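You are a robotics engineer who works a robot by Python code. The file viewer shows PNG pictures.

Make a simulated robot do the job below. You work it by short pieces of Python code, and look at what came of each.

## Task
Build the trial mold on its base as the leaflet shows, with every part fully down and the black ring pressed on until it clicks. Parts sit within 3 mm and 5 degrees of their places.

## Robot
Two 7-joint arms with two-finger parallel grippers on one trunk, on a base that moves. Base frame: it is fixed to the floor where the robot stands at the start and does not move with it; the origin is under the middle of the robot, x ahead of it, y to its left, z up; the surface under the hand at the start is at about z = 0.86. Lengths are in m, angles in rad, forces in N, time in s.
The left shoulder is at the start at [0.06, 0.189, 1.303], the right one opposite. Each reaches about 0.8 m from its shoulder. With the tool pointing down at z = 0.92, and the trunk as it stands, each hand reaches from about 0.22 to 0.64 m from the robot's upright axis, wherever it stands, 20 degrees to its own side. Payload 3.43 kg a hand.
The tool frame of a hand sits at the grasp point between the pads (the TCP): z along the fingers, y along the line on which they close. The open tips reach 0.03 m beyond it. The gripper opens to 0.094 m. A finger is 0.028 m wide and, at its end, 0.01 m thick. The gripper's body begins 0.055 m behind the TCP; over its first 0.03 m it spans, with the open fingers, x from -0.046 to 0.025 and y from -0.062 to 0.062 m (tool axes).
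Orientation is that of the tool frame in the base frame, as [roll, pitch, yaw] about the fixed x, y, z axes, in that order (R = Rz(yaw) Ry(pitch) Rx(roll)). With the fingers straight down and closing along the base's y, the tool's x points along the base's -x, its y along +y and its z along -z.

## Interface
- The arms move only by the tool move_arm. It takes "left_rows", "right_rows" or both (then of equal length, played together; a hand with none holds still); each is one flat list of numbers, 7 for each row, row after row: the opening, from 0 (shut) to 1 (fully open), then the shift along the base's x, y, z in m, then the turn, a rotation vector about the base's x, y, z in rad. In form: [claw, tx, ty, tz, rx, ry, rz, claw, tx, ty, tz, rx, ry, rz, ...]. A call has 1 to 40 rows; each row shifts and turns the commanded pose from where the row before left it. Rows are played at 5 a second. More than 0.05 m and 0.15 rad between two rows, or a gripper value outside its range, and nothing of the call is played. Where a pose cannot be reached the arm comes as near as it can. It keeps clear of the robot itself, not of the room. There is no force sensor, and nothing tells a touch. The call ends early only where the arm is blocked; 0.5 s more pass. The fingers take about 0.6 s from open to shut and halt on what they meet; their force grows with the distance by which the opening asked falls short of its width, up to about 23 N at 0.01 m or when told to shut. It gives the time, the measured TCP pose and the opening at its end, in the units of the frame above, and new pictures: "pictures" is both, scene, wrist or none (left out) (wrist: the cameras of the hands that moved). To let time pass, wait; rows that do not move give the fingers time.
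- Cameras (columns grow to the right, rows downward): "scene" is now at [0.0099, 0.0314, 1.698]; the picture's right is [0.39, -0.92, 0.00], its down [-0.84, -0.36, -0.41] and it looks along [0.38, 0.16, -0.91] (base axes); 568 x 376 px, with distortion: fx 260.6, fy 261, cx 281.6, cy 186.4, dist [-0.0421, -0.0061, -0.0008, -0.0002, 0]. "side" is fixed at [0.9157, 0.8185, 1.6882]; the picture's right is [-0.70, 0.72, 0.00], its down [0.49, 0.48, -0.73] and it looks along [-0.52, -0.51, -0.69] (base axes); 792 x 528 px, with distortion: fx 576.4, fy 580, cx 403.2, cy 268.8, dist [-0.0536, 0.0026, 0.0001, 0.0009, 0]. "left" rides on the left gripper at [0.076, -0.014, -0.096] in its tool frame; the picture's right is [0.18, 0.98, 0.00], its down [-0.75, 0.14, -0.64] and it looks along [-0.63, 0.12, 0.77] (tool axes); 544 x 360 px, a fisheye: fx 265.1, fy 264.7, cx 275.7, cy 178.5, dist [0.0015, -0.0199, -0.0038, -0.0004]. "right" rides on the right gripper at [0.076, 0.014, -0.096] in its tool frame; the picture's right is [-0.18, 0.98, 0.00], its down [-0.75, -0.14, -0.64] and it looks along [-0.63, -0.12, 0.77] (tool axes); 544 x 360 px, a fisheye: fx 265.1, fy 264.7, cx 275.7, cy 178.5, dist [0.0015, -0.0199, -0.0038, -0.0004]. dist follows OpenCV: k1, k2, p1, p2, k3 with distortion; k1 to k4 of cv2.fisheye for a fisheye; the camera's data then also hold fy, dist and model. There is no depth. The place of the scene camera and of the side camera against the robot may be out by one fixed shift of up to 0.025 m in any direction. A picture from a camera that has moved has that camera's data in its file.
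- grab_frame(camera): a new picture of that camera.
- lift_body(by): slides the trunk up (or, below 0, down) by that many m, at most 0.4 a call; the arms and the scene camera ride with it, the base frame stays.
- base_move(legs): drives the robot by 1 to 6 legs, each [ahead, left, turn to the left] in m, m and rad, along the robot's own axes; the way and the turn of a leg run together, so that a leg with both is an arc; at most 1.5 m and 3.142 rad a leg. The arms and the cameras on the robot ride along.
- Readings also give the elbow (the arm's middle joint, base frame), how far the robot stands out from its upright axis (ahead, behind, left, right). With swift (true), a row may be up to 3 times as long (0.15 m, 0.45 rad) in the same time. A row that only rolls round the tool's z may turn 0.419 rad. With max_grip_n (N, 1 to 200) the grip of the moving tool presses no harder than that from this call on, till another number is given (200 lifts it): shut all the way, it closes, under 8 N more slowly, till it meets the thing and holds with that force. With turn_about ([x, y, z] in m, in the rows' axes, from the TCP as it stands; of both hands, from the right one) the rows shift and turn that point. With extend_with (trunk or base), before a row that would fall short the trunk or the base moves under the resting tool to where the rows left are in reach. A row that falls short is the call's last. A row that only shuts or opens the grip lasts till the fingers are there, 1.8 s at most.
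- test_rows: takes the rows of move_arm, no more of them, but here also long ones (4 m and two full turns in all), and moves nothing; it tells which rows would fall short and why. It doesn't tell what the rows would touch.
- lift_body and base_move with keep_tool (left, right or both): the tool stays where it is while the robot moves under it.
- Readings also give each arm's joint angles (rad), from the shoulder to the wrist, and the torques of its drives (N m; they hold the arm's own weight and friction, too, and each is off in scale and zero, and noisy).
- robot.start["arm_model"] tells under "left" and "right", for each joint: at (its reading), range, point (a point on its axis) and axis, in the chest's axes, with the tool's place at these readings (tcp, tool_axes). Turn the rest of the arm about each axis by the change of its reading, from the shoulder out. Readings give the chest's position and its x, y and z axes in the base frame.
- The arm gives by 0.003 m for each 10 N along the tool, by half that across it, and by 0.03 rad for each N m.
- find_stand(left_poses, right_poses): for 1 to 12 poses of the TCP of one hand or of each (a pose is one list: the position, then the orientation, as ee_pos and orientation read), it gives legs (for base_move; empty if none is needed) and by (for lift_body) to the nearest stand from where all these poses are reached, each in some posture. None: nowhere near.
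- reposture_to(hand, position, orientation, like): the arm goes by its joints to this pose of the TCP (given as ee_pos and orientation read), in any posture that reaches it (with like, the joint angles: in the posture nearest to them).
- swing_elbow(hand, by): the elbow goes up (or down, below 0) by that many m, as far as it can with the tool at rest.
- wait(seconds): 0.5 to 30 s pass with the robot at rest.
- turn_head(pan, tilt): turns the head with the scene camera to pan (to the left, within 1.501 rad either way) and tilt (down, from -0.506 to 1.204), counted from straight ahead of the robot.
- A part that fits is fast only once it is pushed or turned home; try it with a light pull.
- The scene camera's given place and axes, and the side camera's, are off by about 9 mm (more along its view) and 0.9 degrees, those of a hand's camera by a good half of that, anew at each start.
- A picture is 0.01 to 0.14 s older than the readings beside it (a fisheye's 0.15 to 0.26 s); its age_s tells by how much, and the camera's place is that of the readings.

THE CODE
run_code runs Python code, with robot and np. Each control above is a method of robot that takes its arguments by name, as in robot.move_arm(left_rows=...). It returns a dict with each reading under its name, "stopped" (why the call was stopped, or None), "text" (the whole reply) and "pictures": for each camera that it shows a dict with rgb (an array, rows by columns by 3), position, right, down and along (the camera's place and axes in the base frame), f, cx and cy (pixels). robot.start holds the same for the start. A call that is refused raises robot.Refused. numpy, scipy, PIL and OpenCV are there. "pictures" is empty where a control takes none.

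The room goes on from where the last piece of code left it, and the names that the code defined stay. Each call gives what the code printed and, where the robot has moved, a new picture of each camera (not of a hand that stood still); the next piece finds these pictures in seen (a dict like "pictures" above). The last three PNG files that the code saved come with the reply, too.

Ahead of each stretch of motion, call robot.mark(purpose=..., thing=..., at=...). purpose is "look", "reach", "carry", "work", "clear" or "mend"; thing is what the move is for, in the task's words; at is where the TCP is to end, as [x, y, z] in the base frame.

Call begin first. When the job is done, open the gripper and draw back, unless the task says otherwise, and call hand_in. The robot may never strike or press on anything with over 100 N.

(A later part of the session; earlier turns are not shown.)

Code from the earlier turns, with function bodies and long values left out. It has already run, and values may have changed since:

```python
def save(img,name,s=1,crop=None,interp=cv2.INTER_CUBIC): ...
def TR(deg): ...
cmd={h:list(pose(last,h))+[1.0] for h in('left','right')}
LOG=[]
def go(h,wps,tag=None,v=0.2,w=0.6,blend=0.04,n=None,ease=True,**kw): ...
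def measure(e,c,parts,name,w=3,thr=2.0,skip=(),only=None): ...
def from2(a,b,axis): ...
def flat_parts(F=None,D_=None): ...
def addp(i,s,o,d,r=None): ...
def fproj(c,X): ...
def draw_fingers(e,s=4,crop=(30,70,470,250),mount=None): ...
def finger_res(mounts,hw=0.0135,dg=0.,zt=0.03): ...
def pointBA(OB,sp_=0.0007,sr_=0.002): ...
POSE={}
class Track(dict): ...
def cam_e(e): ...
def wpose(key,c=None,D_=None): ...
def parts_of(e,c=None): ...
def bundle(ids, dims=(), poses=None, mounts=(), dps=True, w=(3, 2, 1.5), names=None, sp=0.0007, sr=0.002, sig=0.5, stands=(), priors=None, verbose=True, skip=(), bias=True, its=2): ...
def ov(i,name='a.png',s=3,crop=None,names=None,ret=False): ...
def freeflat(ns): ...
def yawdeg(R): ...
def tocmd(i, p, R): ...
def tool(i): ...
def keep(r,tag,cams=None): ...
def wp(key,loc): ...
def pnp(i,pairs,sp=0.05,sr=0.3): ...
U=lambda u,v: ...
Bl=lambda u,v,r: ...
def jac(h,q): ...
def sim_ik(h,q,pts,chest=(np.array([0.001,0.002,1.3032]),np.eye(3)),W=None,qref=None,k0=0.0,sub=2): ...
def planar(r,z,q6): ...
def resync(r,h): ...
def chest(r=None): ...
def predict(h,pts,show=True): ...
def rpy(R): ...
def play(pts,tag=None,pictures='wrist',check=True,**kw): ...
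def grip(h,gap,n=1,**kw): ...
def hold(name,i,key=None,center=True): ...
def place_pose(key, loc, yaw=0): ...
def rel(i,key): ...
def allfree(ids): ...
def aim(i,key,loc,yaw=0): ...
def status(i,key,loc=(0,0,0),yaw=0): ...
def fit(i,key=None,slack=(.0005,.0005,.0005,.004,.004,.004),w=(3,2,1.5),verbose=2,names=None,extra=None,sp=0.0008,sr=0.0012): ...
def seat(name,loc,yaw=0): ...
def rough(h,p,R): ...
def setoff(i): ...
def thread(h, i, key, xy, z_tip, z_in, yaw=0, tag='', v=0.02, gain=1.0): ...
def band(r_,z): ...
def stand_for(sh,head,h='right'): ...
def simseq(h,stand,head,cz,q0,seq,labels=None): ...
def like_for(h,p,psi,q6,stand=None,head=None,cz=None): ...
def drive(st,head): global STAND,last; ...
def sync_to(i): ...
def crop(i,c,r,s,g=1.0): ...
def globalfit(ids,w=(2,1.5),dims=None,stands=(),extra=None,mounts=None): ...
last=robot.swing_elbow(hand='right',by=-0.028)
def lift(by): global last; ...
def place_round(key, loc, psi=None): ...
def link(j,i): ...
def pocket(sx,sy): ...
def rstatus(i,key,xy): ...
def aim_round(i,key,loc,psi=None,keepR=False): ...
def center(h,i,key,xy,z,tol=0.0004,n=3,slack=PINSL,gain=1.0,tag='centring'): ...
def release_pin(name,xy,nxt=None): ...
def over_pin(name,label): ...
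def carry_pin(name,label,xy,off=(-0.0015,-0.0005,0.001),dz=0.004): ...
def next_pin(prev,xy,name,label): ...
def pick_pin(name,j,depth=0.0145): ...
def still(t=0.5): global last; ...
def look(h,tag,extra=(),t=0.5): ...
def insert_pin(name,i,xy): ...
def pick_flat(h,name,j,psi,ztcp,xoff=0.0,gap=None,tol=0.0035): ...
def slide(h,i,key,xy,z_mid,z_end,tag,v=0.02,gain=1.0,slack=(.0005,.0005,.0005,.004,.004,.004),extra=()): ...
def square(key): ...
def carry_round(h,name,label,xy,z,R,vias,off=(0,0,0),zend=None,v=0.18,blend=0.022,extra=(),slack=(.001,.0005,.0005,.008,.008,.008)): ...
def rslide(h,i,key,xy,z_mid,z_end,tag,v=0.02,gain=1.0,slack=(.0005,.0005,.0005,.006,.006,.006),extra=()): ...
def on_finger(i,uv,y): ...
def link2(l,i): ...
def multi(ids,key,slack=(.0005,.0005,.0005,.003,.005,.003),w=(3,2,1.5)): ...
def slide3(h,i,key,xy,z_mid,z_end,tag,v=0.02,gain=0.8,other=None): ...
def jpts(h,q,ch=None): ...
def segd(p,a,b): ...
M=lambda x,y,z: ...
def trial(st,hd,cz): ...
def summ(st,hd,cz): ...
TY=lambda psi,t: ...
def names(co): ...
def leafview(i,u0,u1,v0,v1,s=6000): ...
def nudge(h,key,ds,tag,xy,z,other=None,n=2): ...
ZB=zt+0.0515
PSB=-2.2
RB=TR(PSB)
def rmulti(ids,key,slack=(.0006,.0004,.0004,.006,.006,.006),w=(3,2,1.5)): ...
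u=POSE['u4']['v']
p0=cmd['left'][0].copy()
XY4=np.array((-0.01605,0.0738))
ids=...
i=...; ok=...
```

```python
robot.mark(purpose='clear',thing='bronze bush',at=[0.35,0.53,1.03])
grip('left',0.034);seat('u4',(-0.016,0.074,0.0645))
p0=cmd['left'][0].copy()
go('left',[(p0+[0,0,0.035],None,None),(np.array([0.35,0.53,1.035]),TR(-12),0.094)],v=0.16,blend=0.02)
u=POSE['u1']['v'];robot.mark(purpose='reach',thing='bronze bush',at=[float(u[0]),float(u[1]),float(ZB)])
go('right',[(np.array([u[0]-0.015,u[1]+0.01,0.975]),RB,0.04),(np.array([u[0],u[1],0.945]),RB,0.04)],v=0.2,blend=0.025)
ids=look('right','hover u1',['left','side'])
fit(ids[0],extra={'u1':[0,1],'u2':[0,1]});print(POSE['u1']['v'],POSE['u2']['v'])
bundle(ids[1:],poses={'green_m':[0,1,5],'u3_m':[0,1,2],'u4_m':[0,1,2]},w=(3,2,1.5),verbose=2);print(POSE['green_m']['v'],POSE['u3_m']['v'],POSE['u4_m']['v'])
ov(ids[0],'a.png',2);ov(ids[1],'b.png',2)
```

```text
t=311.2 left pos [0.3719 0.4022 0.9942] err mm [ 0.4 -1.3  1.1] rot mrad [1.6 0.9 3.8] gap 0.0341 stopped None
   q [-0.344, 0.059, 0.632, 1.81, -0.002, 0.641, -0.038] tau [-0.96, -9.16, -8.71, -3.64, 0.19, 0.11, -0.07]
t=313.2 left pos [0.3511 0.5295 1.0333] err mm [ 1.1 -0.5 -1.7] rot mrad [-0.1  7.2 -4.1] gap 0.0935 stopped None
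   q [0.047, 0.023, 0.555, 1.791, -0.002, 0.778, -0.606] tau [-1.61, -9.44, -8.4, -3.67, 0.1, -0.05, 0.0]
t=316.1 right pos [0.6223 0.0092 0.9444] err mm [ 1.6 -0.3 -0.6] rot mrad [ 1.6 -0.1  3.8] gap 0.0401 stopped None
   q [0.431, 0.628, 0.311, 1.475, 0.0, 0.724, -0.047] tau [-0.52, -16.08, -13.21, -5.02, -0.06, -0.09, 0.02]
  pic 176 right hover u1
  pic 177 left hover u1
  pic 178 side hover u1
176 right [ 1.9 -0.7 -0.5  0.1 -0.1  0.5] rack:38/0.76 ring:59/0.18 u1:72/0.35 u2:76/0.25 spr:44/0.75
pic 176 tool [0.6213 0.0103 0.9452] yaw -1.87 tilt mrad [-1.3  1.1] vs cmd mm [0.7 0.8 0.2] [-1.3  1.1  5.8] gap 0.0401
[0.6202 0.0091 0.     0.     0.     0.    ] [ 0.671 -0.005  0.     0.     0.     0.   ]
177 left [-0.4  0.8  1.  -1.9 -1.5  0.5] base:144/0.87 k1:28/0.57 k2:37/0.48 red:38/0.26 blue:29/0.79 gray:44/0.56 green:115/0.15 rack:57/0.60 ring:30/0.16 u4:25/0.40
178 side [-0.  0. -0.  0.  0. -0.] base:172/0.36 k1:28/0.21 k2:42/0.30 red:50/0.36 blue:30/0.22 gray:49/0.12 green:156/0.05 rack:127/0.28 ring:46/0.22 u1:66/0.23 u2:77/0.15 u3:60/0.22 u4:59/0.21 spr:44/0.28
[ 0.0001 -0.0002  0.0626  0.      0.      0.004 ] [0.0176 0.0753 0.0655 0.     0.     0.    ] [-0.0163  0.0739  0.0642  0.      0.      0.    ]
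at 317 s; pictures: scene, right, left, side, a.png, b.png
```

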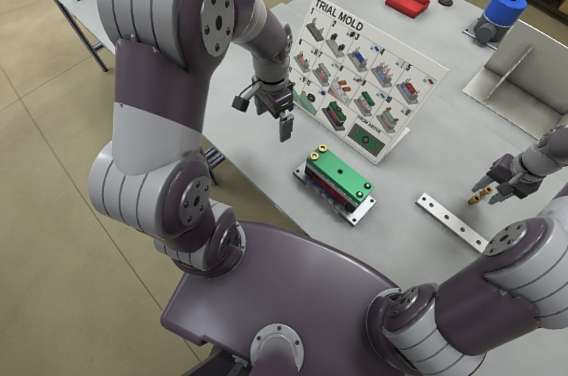

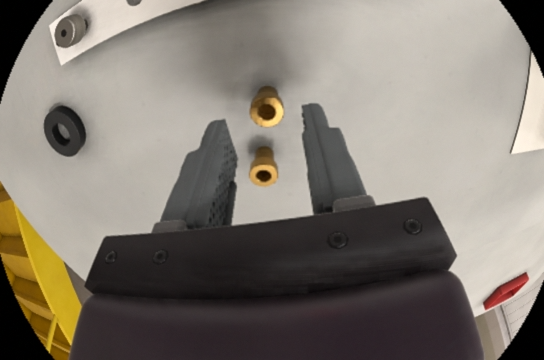

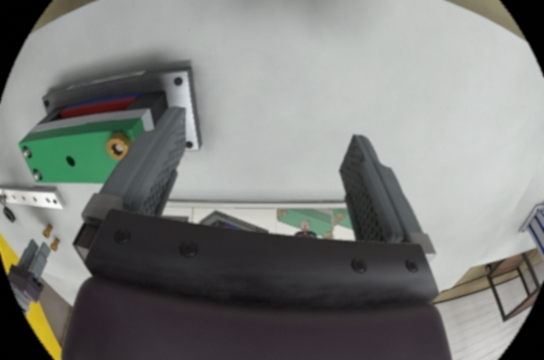

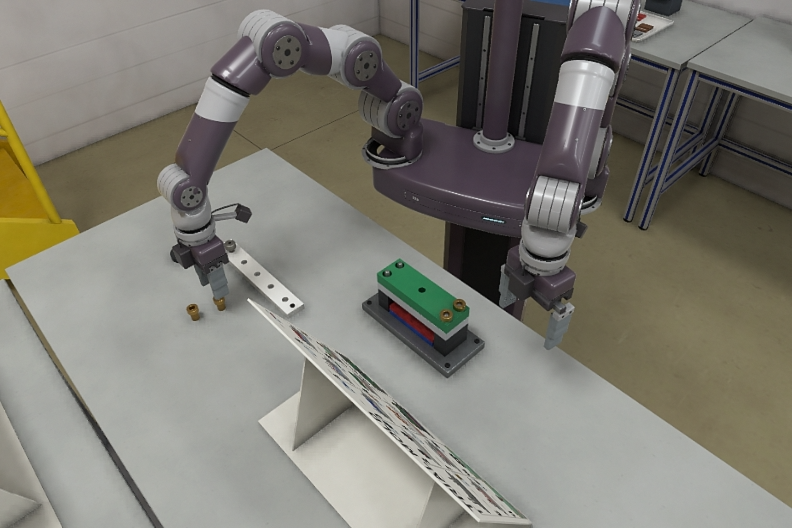

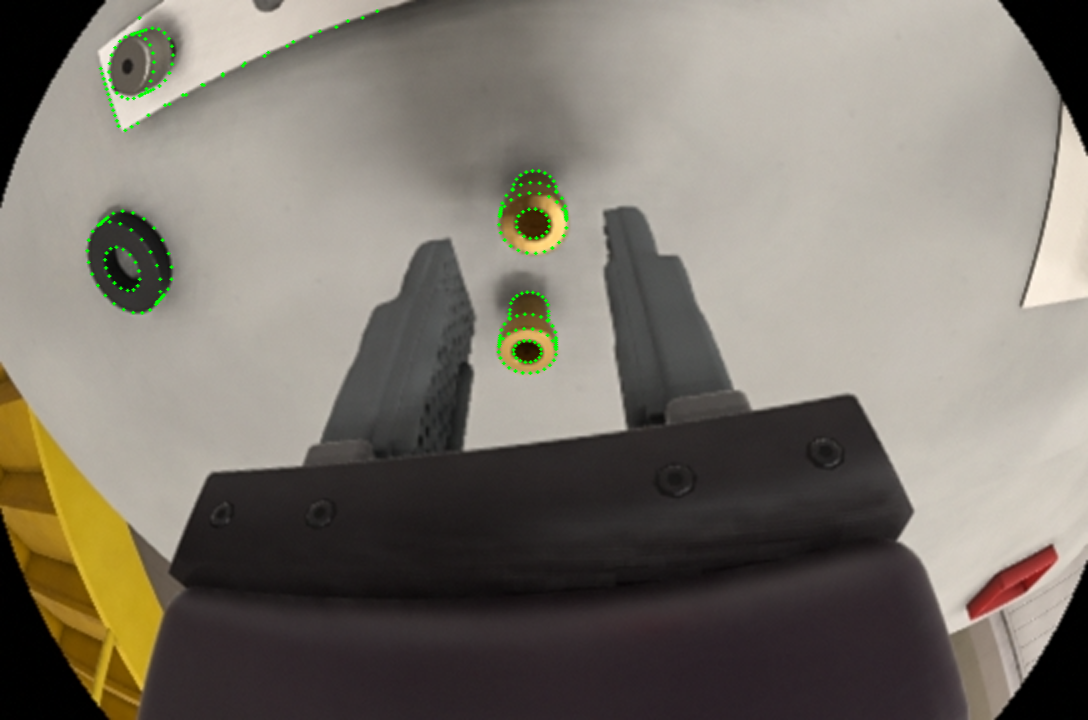

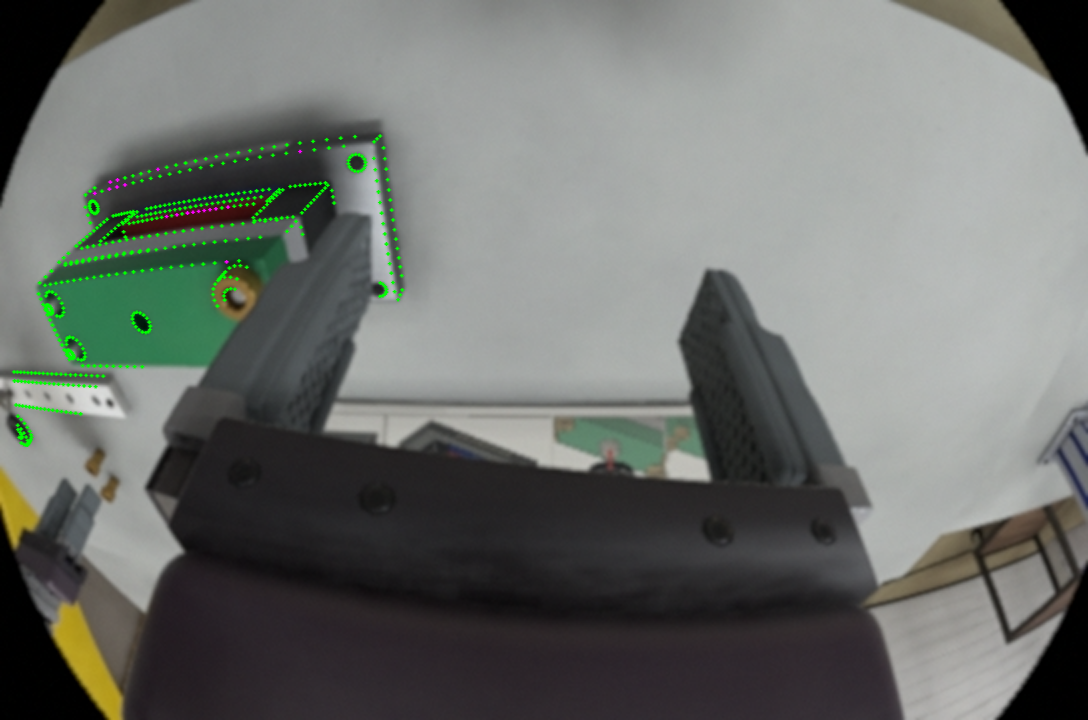

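```python
POSE['u3_m']['v'][:3]=(0.0164,0.0745,0.0645)
i=pick_flat('right','u1',176,PSB,ZB+0.0005);square('u1_h')
assert 0.018<last['right_finger_gap']<0.024
p0=cmd['right'][0].copy();XY1=np.array((0.0162,-0.07405))
ids=carry_round('right','u1','bronze bush',XY1,0.094,RB,[lambda p:p0+[-0.005,0.005,0.06],lambda p:[p[0]+0.04,p[1]-0.05,1.04],lambda p:p+[0,0,0.012]],zend=0.993,extra=['side'])
rmulti(ids,'u1_h');rstatus(ids[0],'u1_h',XY1)
ov(ids[0],'a.png',2)
```

```text
t=317.9 right pos [0.619  0.0084 0.9114] err mm [-0.5  0.1  0.3] rot mrad [ 1.6 -0.1  3.8] gap 0.0401 stopped None
   q [0.433, 0.682, 0.344, 1.463, 0.0, 0.651, -0.051] tau [-0.42, -16.35, -13.1, -4.66, -0.03, -0.14, 0.01]
  pic 179 right at u1
179 right [ 1.2  0.2 -0.7 -0.1  0.   0.5] rack:32/0.68 ring:60/0.18 u1:74/0.32 u2:57/0.16 spr:20/0.99
pic 179 tool [0.6194 0.0094 0.912 ] yaw -1.99 tilt mrad [-1.5 -0.4] vs cmd mm [-0.2  1.1  0.9] [-1.5 -0.4  3.6] gap 0.0401
bottom in tool [-0.0013  0.0003  0.0527]
t=319.2 right pos [0.6202 0.008  0.9127] err mm [ 0.7 -0.3  1.6] rot mrad [ 2.6 -1.1 -4.2] gap 0.02 stopped None
   q [0.433, 0.686, 0.342, 1.459, 0.0, 0.654, -0.042] tau [-0.02, -15.82, -13.27, -5.02, -0.01, -0.05, -0.05]
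u1_h [-0.0013  0.      0.0527]
t=322.8 right pos [0.3979 0.2565 1.0252] err mm [1.5 1.6 0.9] rot mrad [ 0.6 -1.  -4.2] gap 0.02 stopped None
   q [-0.405, 0.063, 0.401, 2.012, 0.0, 0.667, 0.796] tau [-0.41, -8.6, -10.96, -5.05, -0.01, 0.0, -0.01]
  pic 180 right u1 over place
  pic 181 side u1 over place
180 right [-0.  -0.7 -0.9  0.1 -0.5  0.7] base:79/0.41 k1:29/0.16 k2:33/0.21 red:54/0.47 blue:25/1.10 gray:34/0.34 green:128/0.28 rack:82/0.73 ring:7/0.20 u1:41/0.63 u3:60/0.33 u4:60/0.45 spr:42/0.41
pic 180 tool [0.3976 0.2567 1.0245] yaw -2.43 tilt mrad [-0.7  0.4] vs cmd mm [1.2 1.7 0.1] [-0.7  0.4 -4. ] gap 0.02
pic 180 u1_h: off mm [1.5  1.83] z 94.20 lean mrad [2.4 2.3] in hand [-1.7 -0.1 52.6  1.7  1.6  0. ]
180 right [-0.1 -0.7 -0.9 -0.  -0.3  0.1] base:79/0.38 k1:29/0.25 k2:33/0.20 red:54/0.45 blue:24/1.07 gray:34/0.38 green:128/0.28 u1:41/0.57 u3:60/0.34 u4:60/0.44
181 side [ 0.  0. -0.  0. -0.  0.] base:143/0.33 k1:28/0.21 k2:42/0.28 red:52/0.35 blue:30/0.24 gray:49/0.12 green:136/0.06 u1:30/0.27 u3:59/0.21 u4:59/0.22
pic 180 u1_h: off mm [1.28 1.95] z 94.33 lean mrad [2.9 3.6] in hand [-1.5  0.  52.5  2.8  1.9  0. ]
at 323 s; pictures: scene, right, side, a.png
```

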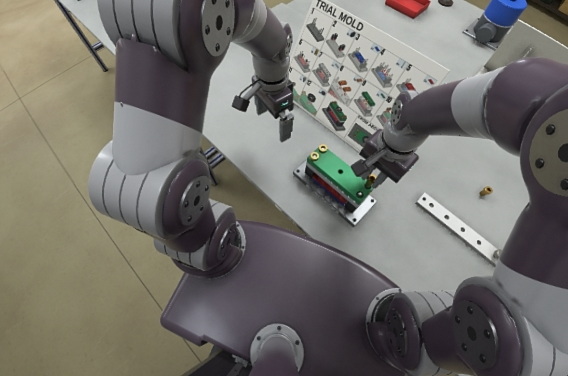

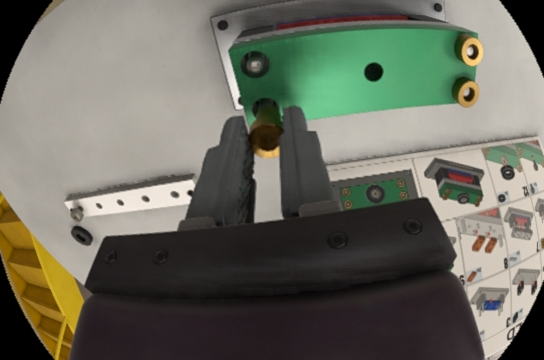

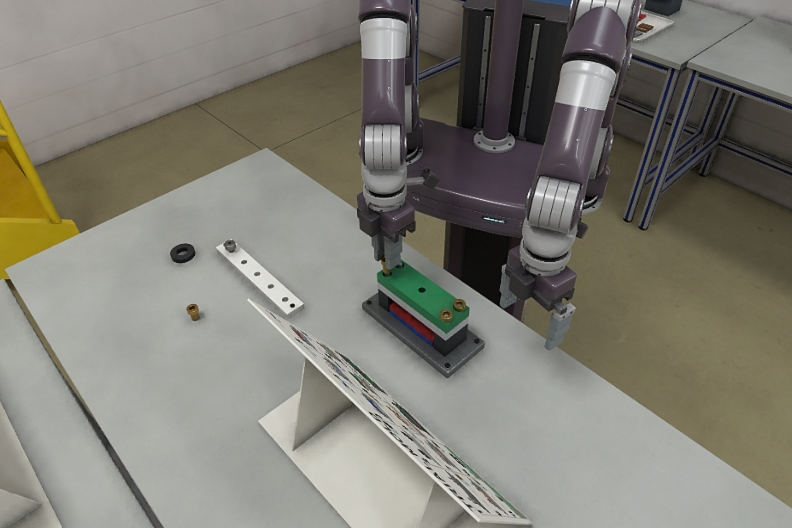

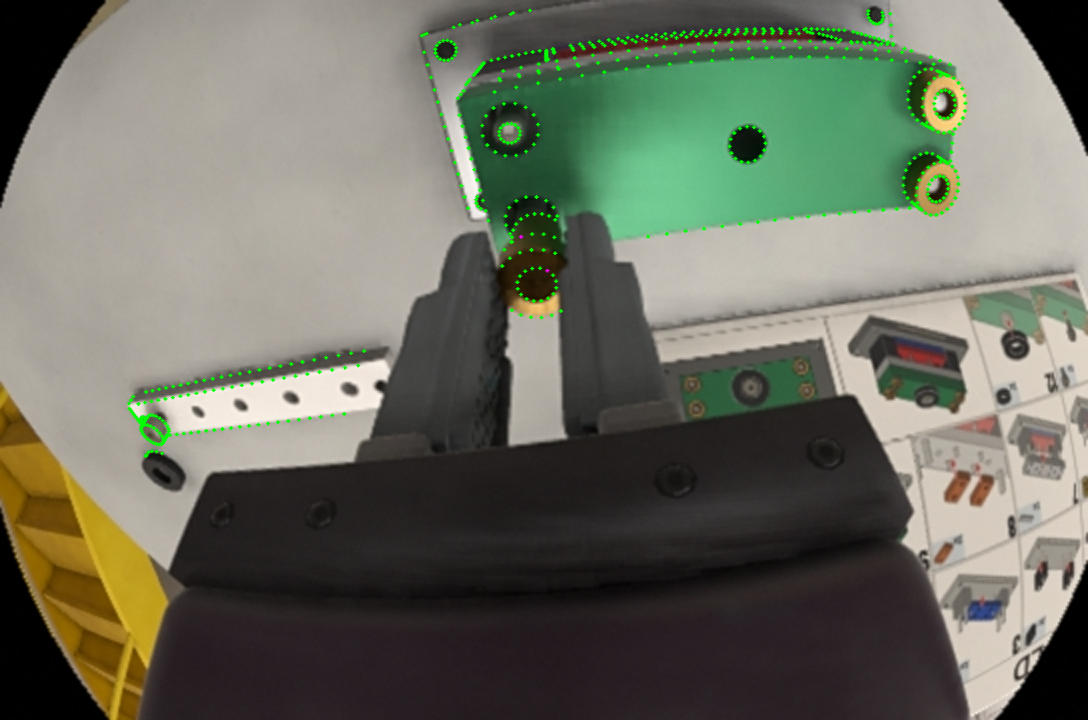

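```python
i,ok=rslide('right',ids[0],'u1_h',XY1,None,0.0912,'u1 at tip',v=0.018,gain=0.8)
p_,z_=rstatus(i,'u1_h',XY1)
if np.hypot(*(p_[:2]-XY1))<0.0013:
    i,ok=rslide('right',i,'u1_h',XY1,0.0895,0.080,'u1 entering',v=0.018,gain=0.6);print(ok)
    if ok:
        i,ok=rslide('right',i,'u1_h',XY1,None,0.0640,'u1 down',v=0.022,gain=0.5);print(ok)
ov(i,'a.png',4,(170,40,370,210))
```

```text
t=324.1 right pos [0.3964 0.2531 1.0214] err mm [ 1.  -0.3  0.2] rot mrad [ 0.6 -1.  -4.2] gap 0.02 stopped None
   q [-0.401, 0.059, 0.408, 2.023, -0.002, 0.649, 0.794] tau [-0.36, -9.04, -10.8, -4.77, 0.03, 0.01, -0.01]
  pic 182 right u1 at tip
182 right [-0.  -1.2  0.1 -0.4 -0.8  1.3] base:86/0.30 k1:28/0.27 k2:33/0.33 red:54/0.53 blue:27/0.55 gray:34/0.41 green:126/0.27 rack:86/0.83 u1:41/0.69 u3:60/0.32 u4:60/0.48 spr:43/0.37
pic 182 tool [0.396  0.2541 1.0209] yaw -2.44 tilt mrad [-0.5  0.1] vs cmd mm [ 0.6  0.7 -0.3] [-0.5  0.1 -4.2] gap 0.02
pic 182 u1_h: off mm [-0.05 -0.66] z 90.88 lean mrad [3.4 3.5] in hand [-1.7 -0.  52.3  3.1  2.8  0. ]
slip [-0.1 -0.  -0.1  0.2  1.   0. ]
pic 182 u1_h: off mm [-0.05 -0.66] z 90.88 lean mrad [3.4 3.5] in hand [-1.7 -0.  52.3  3.1  2.8  0. ]
t=326.0 right pos [0.3963 0.2534 1.011 ] err mm [ 0.9 -0.4  0.7] rot mrad [ 0.6 -1.  -4.2] gap 0.02 stopped None
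   q [-0.403, 0.077, 0.426, 2.023, -0.002, 0.616, 0.796] tau [-0.6, -8.99, -10.91, -4.52, -0.03, -0.12, 0.03]
  pic 183 right u1 entering
183 right [ 0.  -0.2  0.1  0.2 -0.7  1. ] base:85/0.35 k1:29/0.19 k2:33/0.26 red:54/0.33 blue:27/1.38 gray:35/0.46 green:113/0.29 rack:84/0.91 u1:32/0.64 u3:59/0.27 u4:60/0.40 spr:41/0.36
pic 183 tool [0.3957 0.2543 1.0104] yaw -2.44 tilt mrad [-0.2  0.3] vs cmd mm [0.3 0.5 0.1] [-0.2  0.3 -4.1] gap 0.02
pic 183 u1_h: off mm [-0.29 -0.41] z 80.42 lean mrad [3.9 3.1] in hand [-1.7  0.  52.3  2.9  3.1  0. ]
slip [-0.   0.  -0.  -0.2  0.3  0. ]
True
t=327.9 right pos [0.3963 0.2533 0.9948] err mm [ 0.7 -0.7  0.9] rot mrad [ 2.5 -2.1 -4.2] gap 0.02 stopped None
   q [-0.401, 0.103, 0.454, 2.023, -0.002, 0.562, 0.794] tau [-0.19, -8.81, -9.22, -3.04, 0.05, 0.38, -0.04]
  pic 184 right u1 down
184 right [-0.9 -0.6  0.1  0.7 -0.5  1. ] base:81/0.56 k1:29/0.28 k2:33/0.22 red:55/0.28 blue:27/0.60 gray:35/0.37 green:113/0.28 rack:64/0.81 u1:30/0.59 u3:60/0.26 u4:59/0.42 spr:24/0.31
pic 184 tool [0.3962 0.2542 0.995 ] yaw -2.44 tilt mrad [ 0.1 -0.7] vs cmd mm [0.6 0.2 1.1] [ 0.1 -0.7 -4.2] gap 0.02
pic 184 u1_h: off mm [ 0.13 -0.44] z 64.89 lean mrad [2.8 3. ] in hand [-1.6  0.1 52.4  3.2  3.1  0. ]
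slip [ 0.1  0.1  0.1  0.3 -0.1  0. ]
True
at 328 s; pictures: scene, right, side, a.png
```

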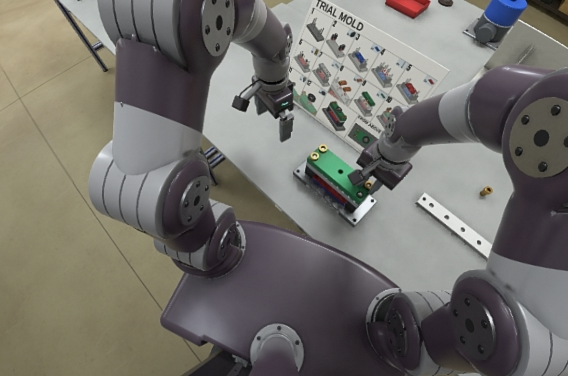

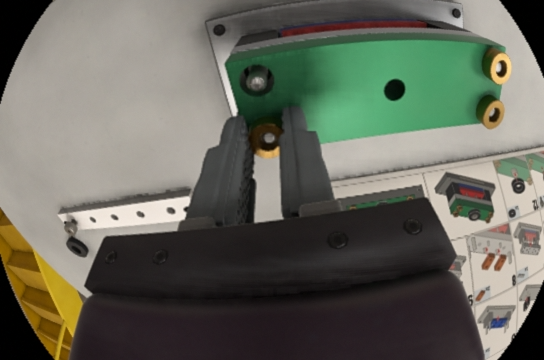

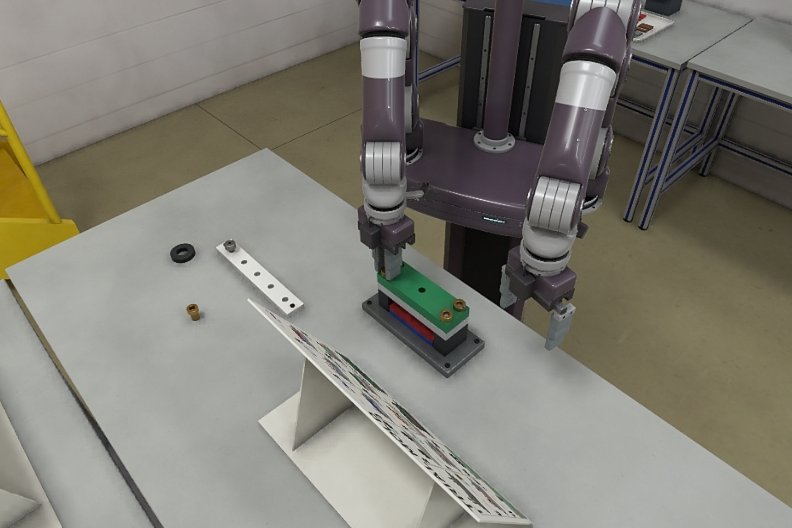

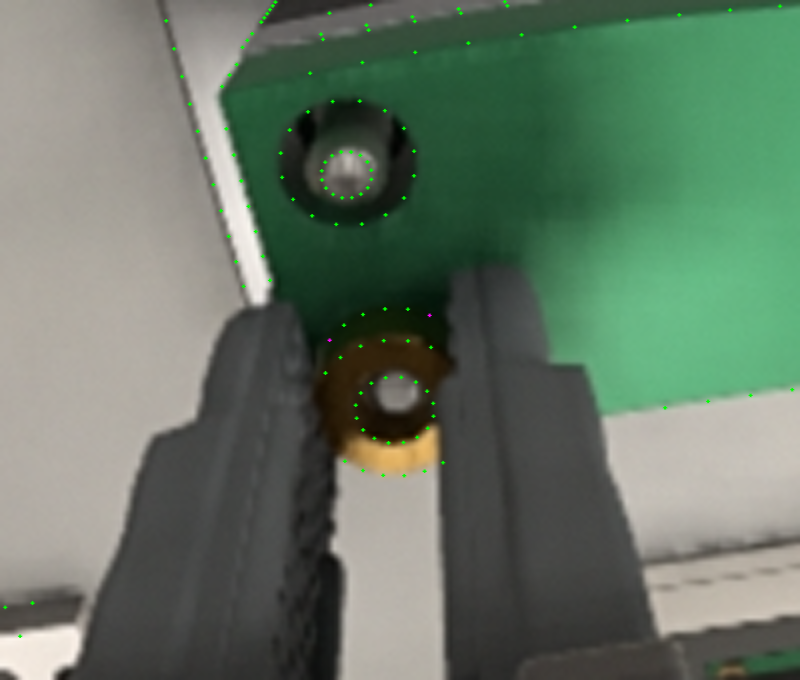

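```python
robot.mark(purpose='clear',thing='bronze bush',at=[0.397,0.25,1.028])
grip('right',0.034);seat('u1',(0.016,-0.0743,0.0645))
u=POSE['u2']['v'];robot.mark(purpose='reach',thing='bronze bush',at=[float(u[0]),float(u[1]),float(ZB)])
p0=cmd['right'][0].copy()
go('right',[(p0+[0,0,0.032],None,None),(np.array([0.47,0.18,1.02]),None,0.04),(np.array([u[0]-0.012,u[1]+0.008,0.962]),None,0.04),(np.array([u[0],u[1],0.94]),None,0.04)],v=0.2,blend=0.022)
ids=look('right','hover u2',['side'])
fit(ids[0],extra={'u2':[0,1]});print(POSE['u2']['v'])
ov(ids[0],'a.png',2)
```

```text
t=328.9 right pos [0.3961 0.2533 0.9933] err mm [ 0.5 -0.7 -0.6] rot mrad [ 2.6 -1.1 -4.2] gap 0.0338 stopped None
   q [-0.401, 0.105, 0.454, 2.021, -0.002, 0.56, 0.794] tau [-0.31, -8.78, -11.09, -4.52, -0.03, 0.03, 0.0]
t=332.4 right pos [ 0.6711 -0.0058  0.9394] err mm [ 0.1 -0.8 -0.6] rot mrad [ 0.5 -2.  -4.2] gap 0.0394 stopped None
   q [0.452, 0.805, 0.248, 1.222, -0.002, 0.862, -0.059] tau [-0.76, -17.03, -14.46, -6.14, -0.02, -0.05, 0.02]
  pic 185 right hover u2
  pic 186 side hover u2
185 right [-0.3 -0.4 -0.1 -0.1  0.1 -0. ] ring:59/0.16 u2:72/0.32
pic 185 tool [ 0.6716 -0.0051  0.9394] yaw -2.49 tilt mrad [-1.7 -1.1] vs cmd mm [ 0.6 -0.1 -0.6] [-1.7 -1.1 -5. ] gap 0.0394
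[ 0.6711 -0.0056  0.      0.      0.      0.    ]
at 333 s; pictures: scene, right, side, a.png
```

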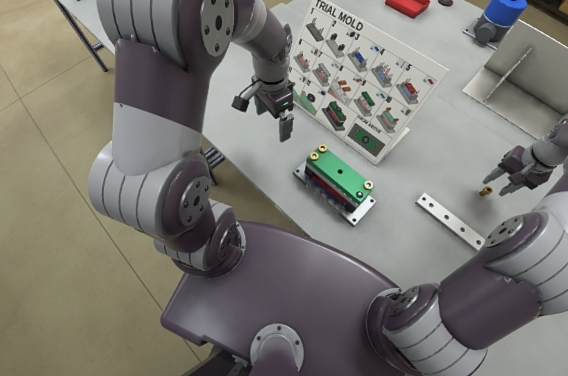

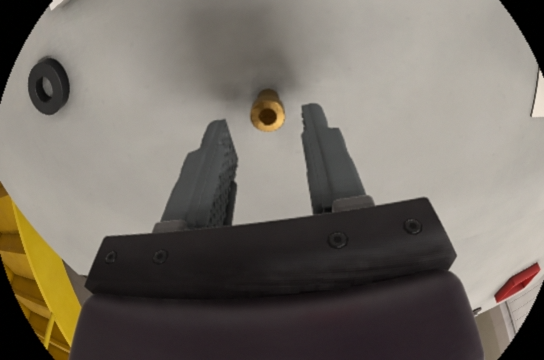

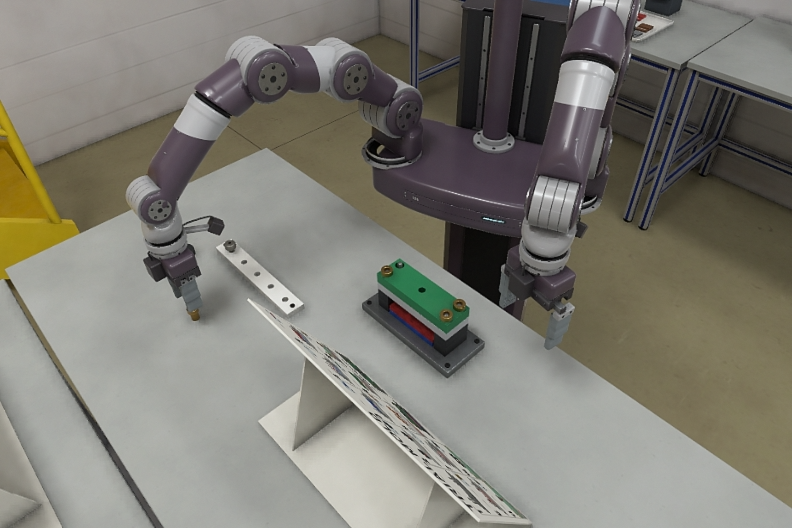

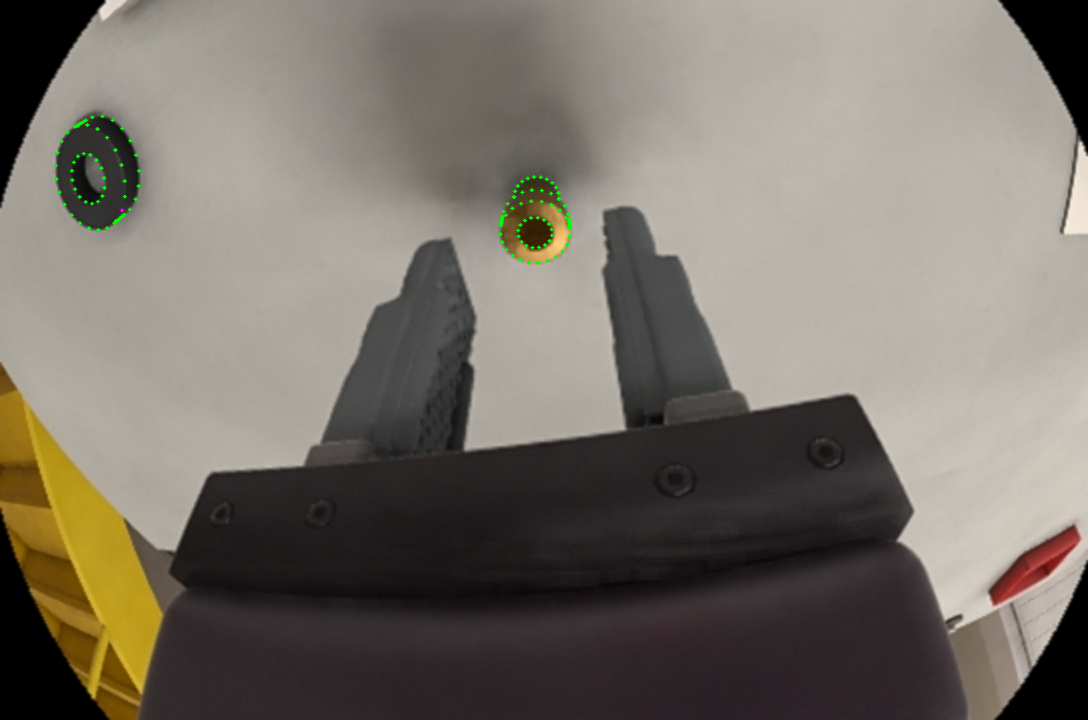

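```python
i=pick_flat('right','u2',185,PSB,ZB+0.0003);square('u2_h')
assert 0.018<last['right_finger_gap']<0.024
p0=cmd['right'][0].copy();XY2=np.array((-0.0158,-0.0742))
ids=carry_round('right','u2','bronze bush',XY2,0.094,RB,[lambda p:p0+[-0.006,0.004,0.045],lambda p:[p[0]+0.04,p[1]-0.06,1.04],lambda p:p+[0,0,0.012]],off=(0.0009,0.0014,0),zend=0.993,extra=['side'])
rmulti(ids,'u2_h');rstatus(ids[0],'u2_h',XY2)
ov(ids[0],'a.png',2)
```

```text
t=334.5 right pos [ 0.6703 -0.006   0.9111] err mm [-0.2 -0.5 -0.6] rot mrad [ 0.5 -2.  -4.2] gap 0.0394 stopped None
   q [0.454, 0.85, 0.271, 1.211, -0.002, 0.806, -0.061] tau [-0.38, -18.16, -14.17, -5.3, -0.02, -0.07, -0.01]
  pic 187 right at u2
187 right [-0.5 -0.3 -0.2 -0.   0.2 -0.1] ring:42/0.17 u2:74/0.28
pic 187 tool [ 0.6702 -0.0062  0.9112] yaw -2.50 tilt mrad [-0.7 -0.6] vs cmd mm [-0.3 -0.7 -0.5] [-0.7 -0.6 -5.2] gap 0.0394
bottom in tool [-0.001   0.0006  0.0519]
t=335.8 right pos [ 0.67   -0.0065  0.9109] err mm [-0.5 -1.  -0.8] rot mrad [ 0.5 -2.  -4.2] gap 0.0211 stopped None
   q [0.452, 0.852, 0.269, 1.21, -0.002, 0.808, -0.059] tau [-0.31, -18.13, -14.22, -5.47, 0.0, -0.06, -0.02]
u2_h [-0.001   0.      0.0519]
t=339.5 right pos [0.3635 0.2555 1.0245] err mm [-0.4  0.9  1. ] rot mrad [ 0.5 -2.  -4.2] gap 0.0211 stopped None
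   q [-0.487, -0.03, 0.449, 2.082, -0.003, 0.641, 0.881] tau [-0.46, -7.44, -10.55, -5.04, -0.02, -0.05, 0.01]
  pic 188 right u2 over place
  pic 189 side u2 over place
188 right [-0.6 -0.3 -1.  -0.5 -0.3 -0.4] base:98/0.38 k1:28/0.29 k2:36/0.30 red:36/0.25 blue:29/0.87 gray:40/0.47 green:100/0.25 rack:63/0.76 u1:13/0.35 u2:41/0.53 u3:60/0.20 u4:60/0.40 spr:18/0.25
pic 188 tool [0.3629 0.2552 1.0242] yaw -2.38 tilt mrad [-1.7  0.9] vs cmd mm [-1.   0.6  0.7] [-1.7  0.9 -3.2] gap 0.0211
pic 188 u2_h: off mm [-1.73 -0.94] z 94.73 lean mrad [1.8 0.5] in hand [-1.2 -0.2 51.8 -1.3  0.4  0. ]
188 right [-0.6 -0.3 -1.1 -0.2 -0.2 -0.5] base:98/0.36 k1:29/0.31 k2:36/0.31 red:36/0.28 blue:29/0.91 gray:40/0.49 green:100/0.26 u1:13/0.23 u2:39/0.44 u3:60/0.20 u4:60/0.40
189 side [ 0.  0. -0.  0. -0.  0.] base:146/0.34 k1:28/0.21 k2:43/0.30 red:48/0.30 blue:30/0.23 gray:49/0.11 green:133/0.07 u1:60/0.28 u2:32/0.31 u3:59/0.22 u4:58/0.21
pic 188 u2_h: off mm [-1.91 -0.81] z 94.81 lean mrad [1.8 0.1] in hand [-1.  -0.  51.7 -1.3  0.2  0. ]
at 340 s; pictures: scene, right, side, a.png
```

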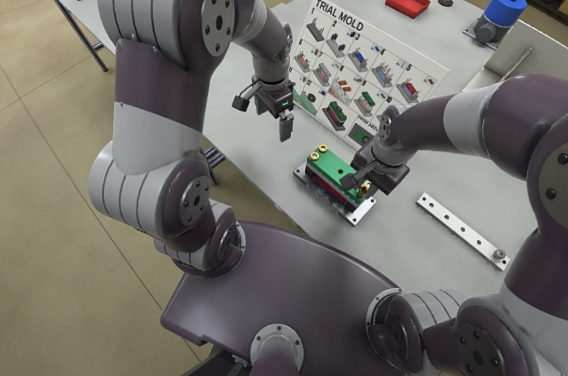

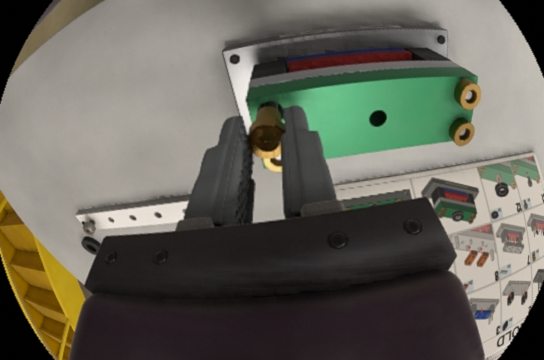

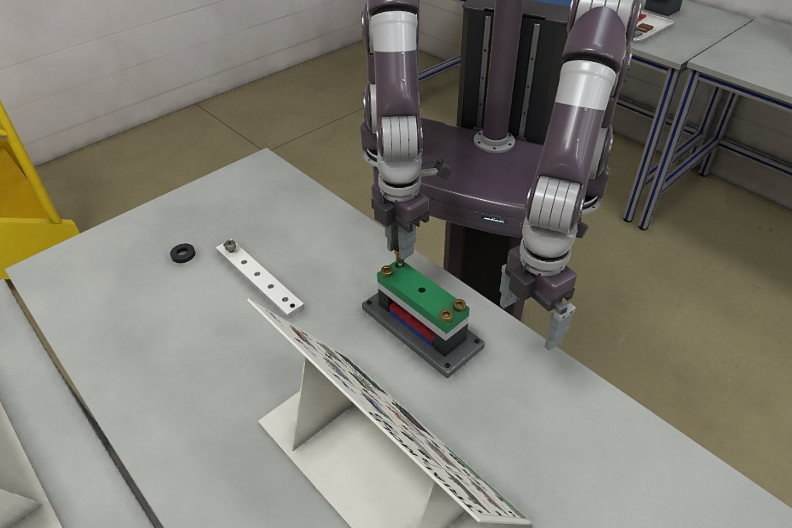

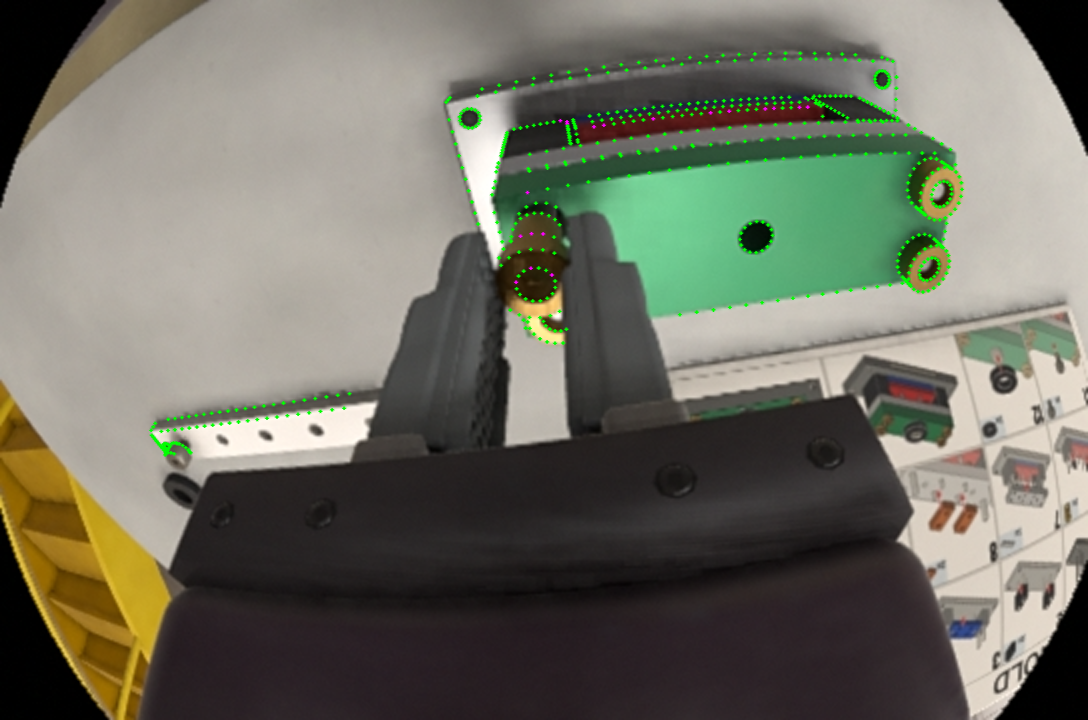

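```python
i,ok=rslide('right',ids[0],'u2_h',XY2,None,0.0912,'u2 at tip',v=0.018,gain=0.75)
p_,z_=rstatus(i,'u2_h',XY2)
if np.hypot(*(p_[:2]-XY2))<0.0013:
    i,ok=rslide('right',i,'u2_h',XY2,0.0895,0.080,'u2 entering',v=0.018,gain=0.6);print(ok)
    if ok:
        i,ok=rslide('right',i,'u2_h',XY2,None,0.0640,'u2 down',v=0.022,gain=0.5);print(ok)
ov(i,'a.png',4,(170,40,370,210))
```

```text
t=340.8 right pos [0.3649 0.2555 1.0217] err mm [-0.4  0.4  1.8] rot mrad [ 0.5 -2.  -4.2] gap 0.0211 stopped None
   q [-0.483, -0.021, 0.454, 2.077, -0.003, 0.63, 0.878] tau [-0.25, -7.88, -10.49, -4.83, -0.04, -0.14, 0.0]
  pic 190 right u2 at tip
190 right [ 0.6 -0.3 -0.4 -0.8 -0.3  1.1] base:98/0.41 k1:27/0.28 k2:36/0.23 red:36/0.20 blue:28/0.90 gray:40/0.51 green:100/0.20 rack:62/0.89 u1:13/0.22 u2:41/0.46 u3:60/0.23 u4:60/0.40 spr:17/0.33
pic 190 tool [0.3645 0.2555 1.0208] yaw -2.45 tilt mrad [-1.2 -0.5] vs cmd mm [-0.8  0.3  0.9] [-1.2 -0.5 -4.4] gap 0.0211
pic 190 u2_h: off mm [-0.13 -0.55] z 91.55 lean mrad [ 0.5 -1. ] in hand [-1.1 -0.1 51.6 -2.2  0.4  0. ]
slip [-0.  -0.1 -0.1 -0.9  0.2  0. ]
pic 190 u2_h: off mm [-0.13 -0.55] z 91.55 lean mrad [ 0.5 -1. ] in hand [-1.1 -0.1 51.6 -2.2  0.4  0. ]
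t=342.9 right pos [0.3649 0.2549 1.0077] err mm [-0.5 -0.6 -0.7] rot mrad [ 0.5 -2.  -4.2] gap 0.0211 stopped None
   q [-0.482, 0.003, 0.476, 2.075, -0.003, 0.586, 0.878] tau [-0.2, -7.98, -10.53, -4.72, 0.06, -0.07, -0.02]
  pic 191 right u2 entering
191 right [ 0.2  0.  -0.3 -0.  -0.   0.1] base:97/0.40 k1:31/0.29 k2:36/0.33 red:42/0.28 blue:29/0.81 gray:40/0.52 green:100/0.28 rack:52/0.77 u1:29/0.47 u2:32/0.78 u3:59/0.17 u4:60/0.41 spr:4/0.31
pic 191 tool [0.365  0.256  1.0081] yaw -2.46 tilt mrad [-2.7 -0.8] vs cmd mm [-0.5  0.5 -0.3] [-2.7 -0.8 -4.5] gap 0.0211
pic 191 u2_h: off mm [ 0.53 -0.05] z 79.02 lean mrad [0.6 0.4] in hand [-1.3 -0.1 51.4 -2.3  0.9  0. ]
slip [-0.2  0.  -0.2 -0.1  0.5  0. ]
True
t=344.8 right pos [0.3651 0.2543 0.9949] err mm [-0.1 -1.2  1.5] rot mrad [ 0.5 -2.  -4.2] gap 0.0211 stopped None
   q [-0.482, 0.028, 0.503, 2.073, -0.005, 0.536, 0.878] tau [-0.44, -8.28, -10.07, -3.95, -0.01, -0.22, 0.0]
  pic 192 right u2 down
192 right [-0.2 -0.3 -0.2  0.1 -0.2 -0.4] base:97/0.35 k1:27/0.37 k2:36/0.41 red:44/0.38 blue:29/0.91 gray:41/0.58 green:89/0.26 rack:38/1.05 u1:37/0.47 u2:34/0.84 u3:60/0.14 u4:60/0.34
pic 192 tool [0.3651 0.2558 0.9939] yaw -2.44 tilt mrad [-2.1  0.5] vs cmd mm [-0.1  0.3  0.5] [-2.1  0.5 -4.2] gap 0.0211
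pic 192 u2_h: off mm [0.53 0.18] z 64.78 lean mrad [1.9 1.4] in hand [-1.2  0.2 51.4 -0.8  0.9  0. ]
slip [0.  0.4 0.  1.5 0.  0. ]
True
at 345 s; pictures: scene, right, side, a.png
```

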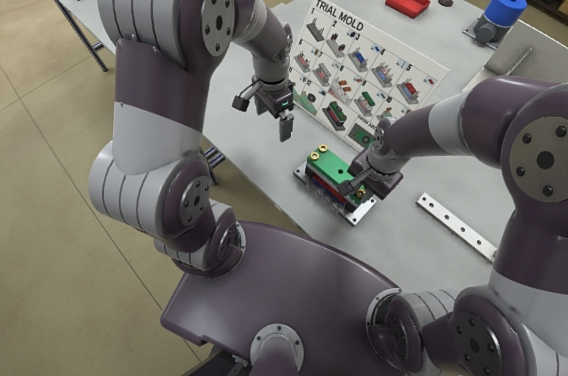

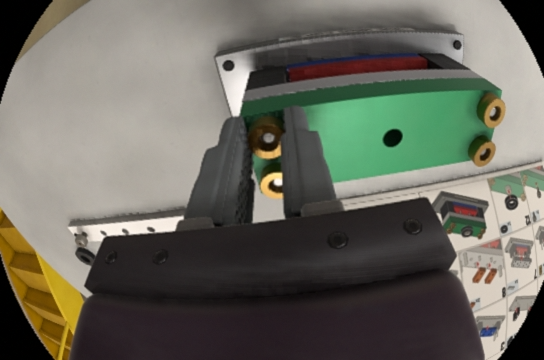

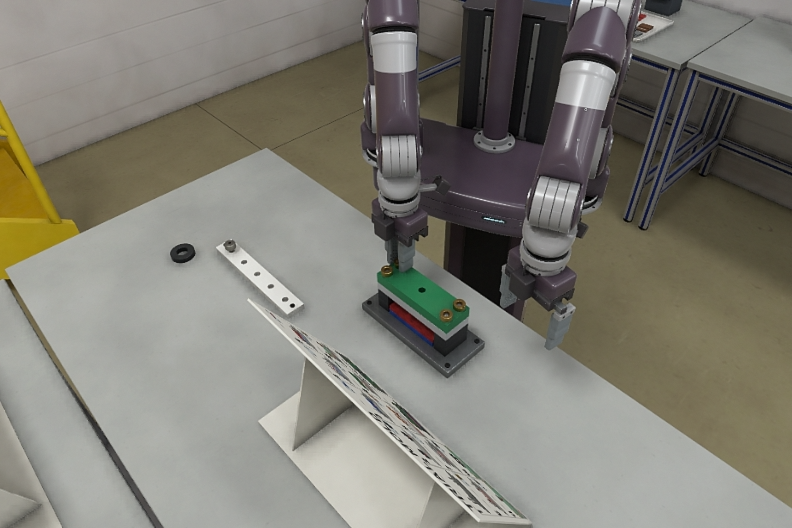

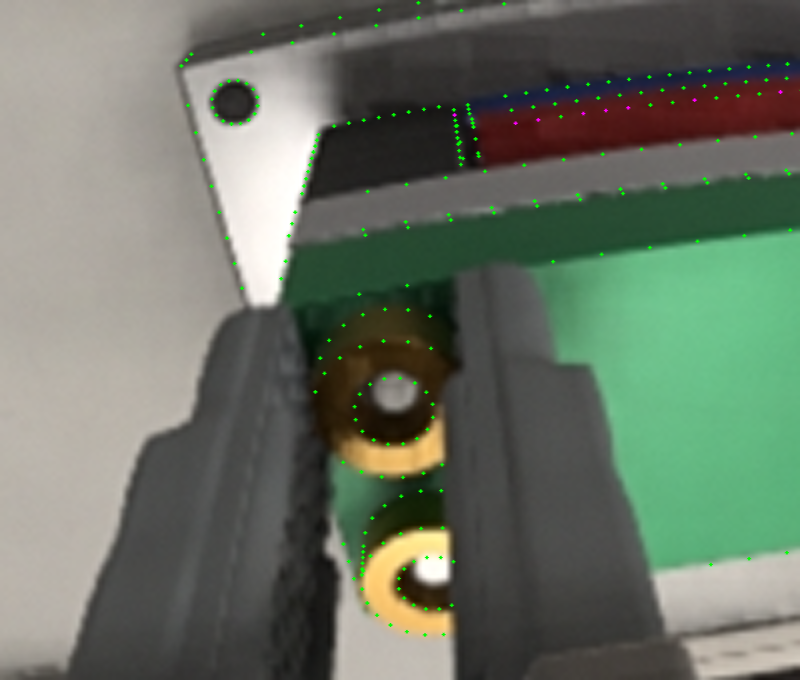

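```python
robot.mark(purpose='clear',thing='bronze bush',at=[0.366,0.25,1.028])
grip('right',0.034);seat('u2',(-0.0156,-0.074,0.0645))
u=POSE['spr']['v'];robot.mark(purpose='reach',thing='sprue bush',at=[float(u[0]),float(u[1]),0.916])
p0=cmd['right'][0].copy()
go('right',[(p0+[0,0,0.032],None,None),(np.array([0.41,0.15,1.025]),None,0.044),(np.array([u[0]-0.005,u[1]+0.012,0.97]),None,0.044),(np.array([u[0],u[1],0.945]),None,0.044)],v=0.2,blend=0.022)
ids=look('right','hover sprue',['side'])
fit(ids[0],extra={'spr':[0,1],'ring':[0,1]});print(POSE['spr']['v'],POSE['ring']['v'])
print(wpose('spr'))
ov(ids[0],'a.png',5,(190,30,350,180));save(LOG[ids[0]]['rgb'],'b.png',8,(215,60,325,160));save(LOG[176]['rgb'],'c.png',9,(30,0,120,170))
```

```text
t=345.9 right pos [0.3649 0.2544 0.9942] err mm [-0.3 -1.1  0.8] rot mrad [-2.6 -0.9 -4.2] gap 0.0339 stopped None
   q [-0.482, 0.03, 0.504, 2.073, -0.005, 0.536, 0.878] tau [-0.43, -8.1, -10.53, -4.25, -0.02, -0.01, 0.01]
t=349.3 right pos [ 0.5171 -0.1065  0.9451] err mm [-1.1 -0.2  0.1] rot mrad [ 0.4 -5.  -3.2] gap 0.0441 stopped None
   q [0.77, 0.377, 0.48, 1.724, 0.003, 0.555, -0.382] tau [-0.61, -13.11, -11.97, -3.99, -0.09, -0.17, 0.02]
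  pic 193 right hover sprue
  pic 194 side hover sprue
193 right [ 1.1 -0.6 -1.1 -0.8 -0.1 -0.2] rack:124/0.49 spr:38/0.21
pic 193 tool [ 0.5175 -0.1067  0.9457] yaw -2.45 tilt mrad [-0.3 -5. ] vs cmd mm [-0.7 -0.4  0.7] [-0.3 -5.  -4.3] gap 0.0441
[ 0.5179 -0.1061  0.      0.      0.      0.    ] [ 0.5931 -0.1869  0.      0.      0.      0.    ]
('sprue', array([ 0.5179, -0.1061,  0.8638]), array([[1., 0., 0.],
       [0., 1., 0.],
       [0., 0., 1.]]))
at 350 s; pictures: scene, right, side, a.png, b.png, c.png
```

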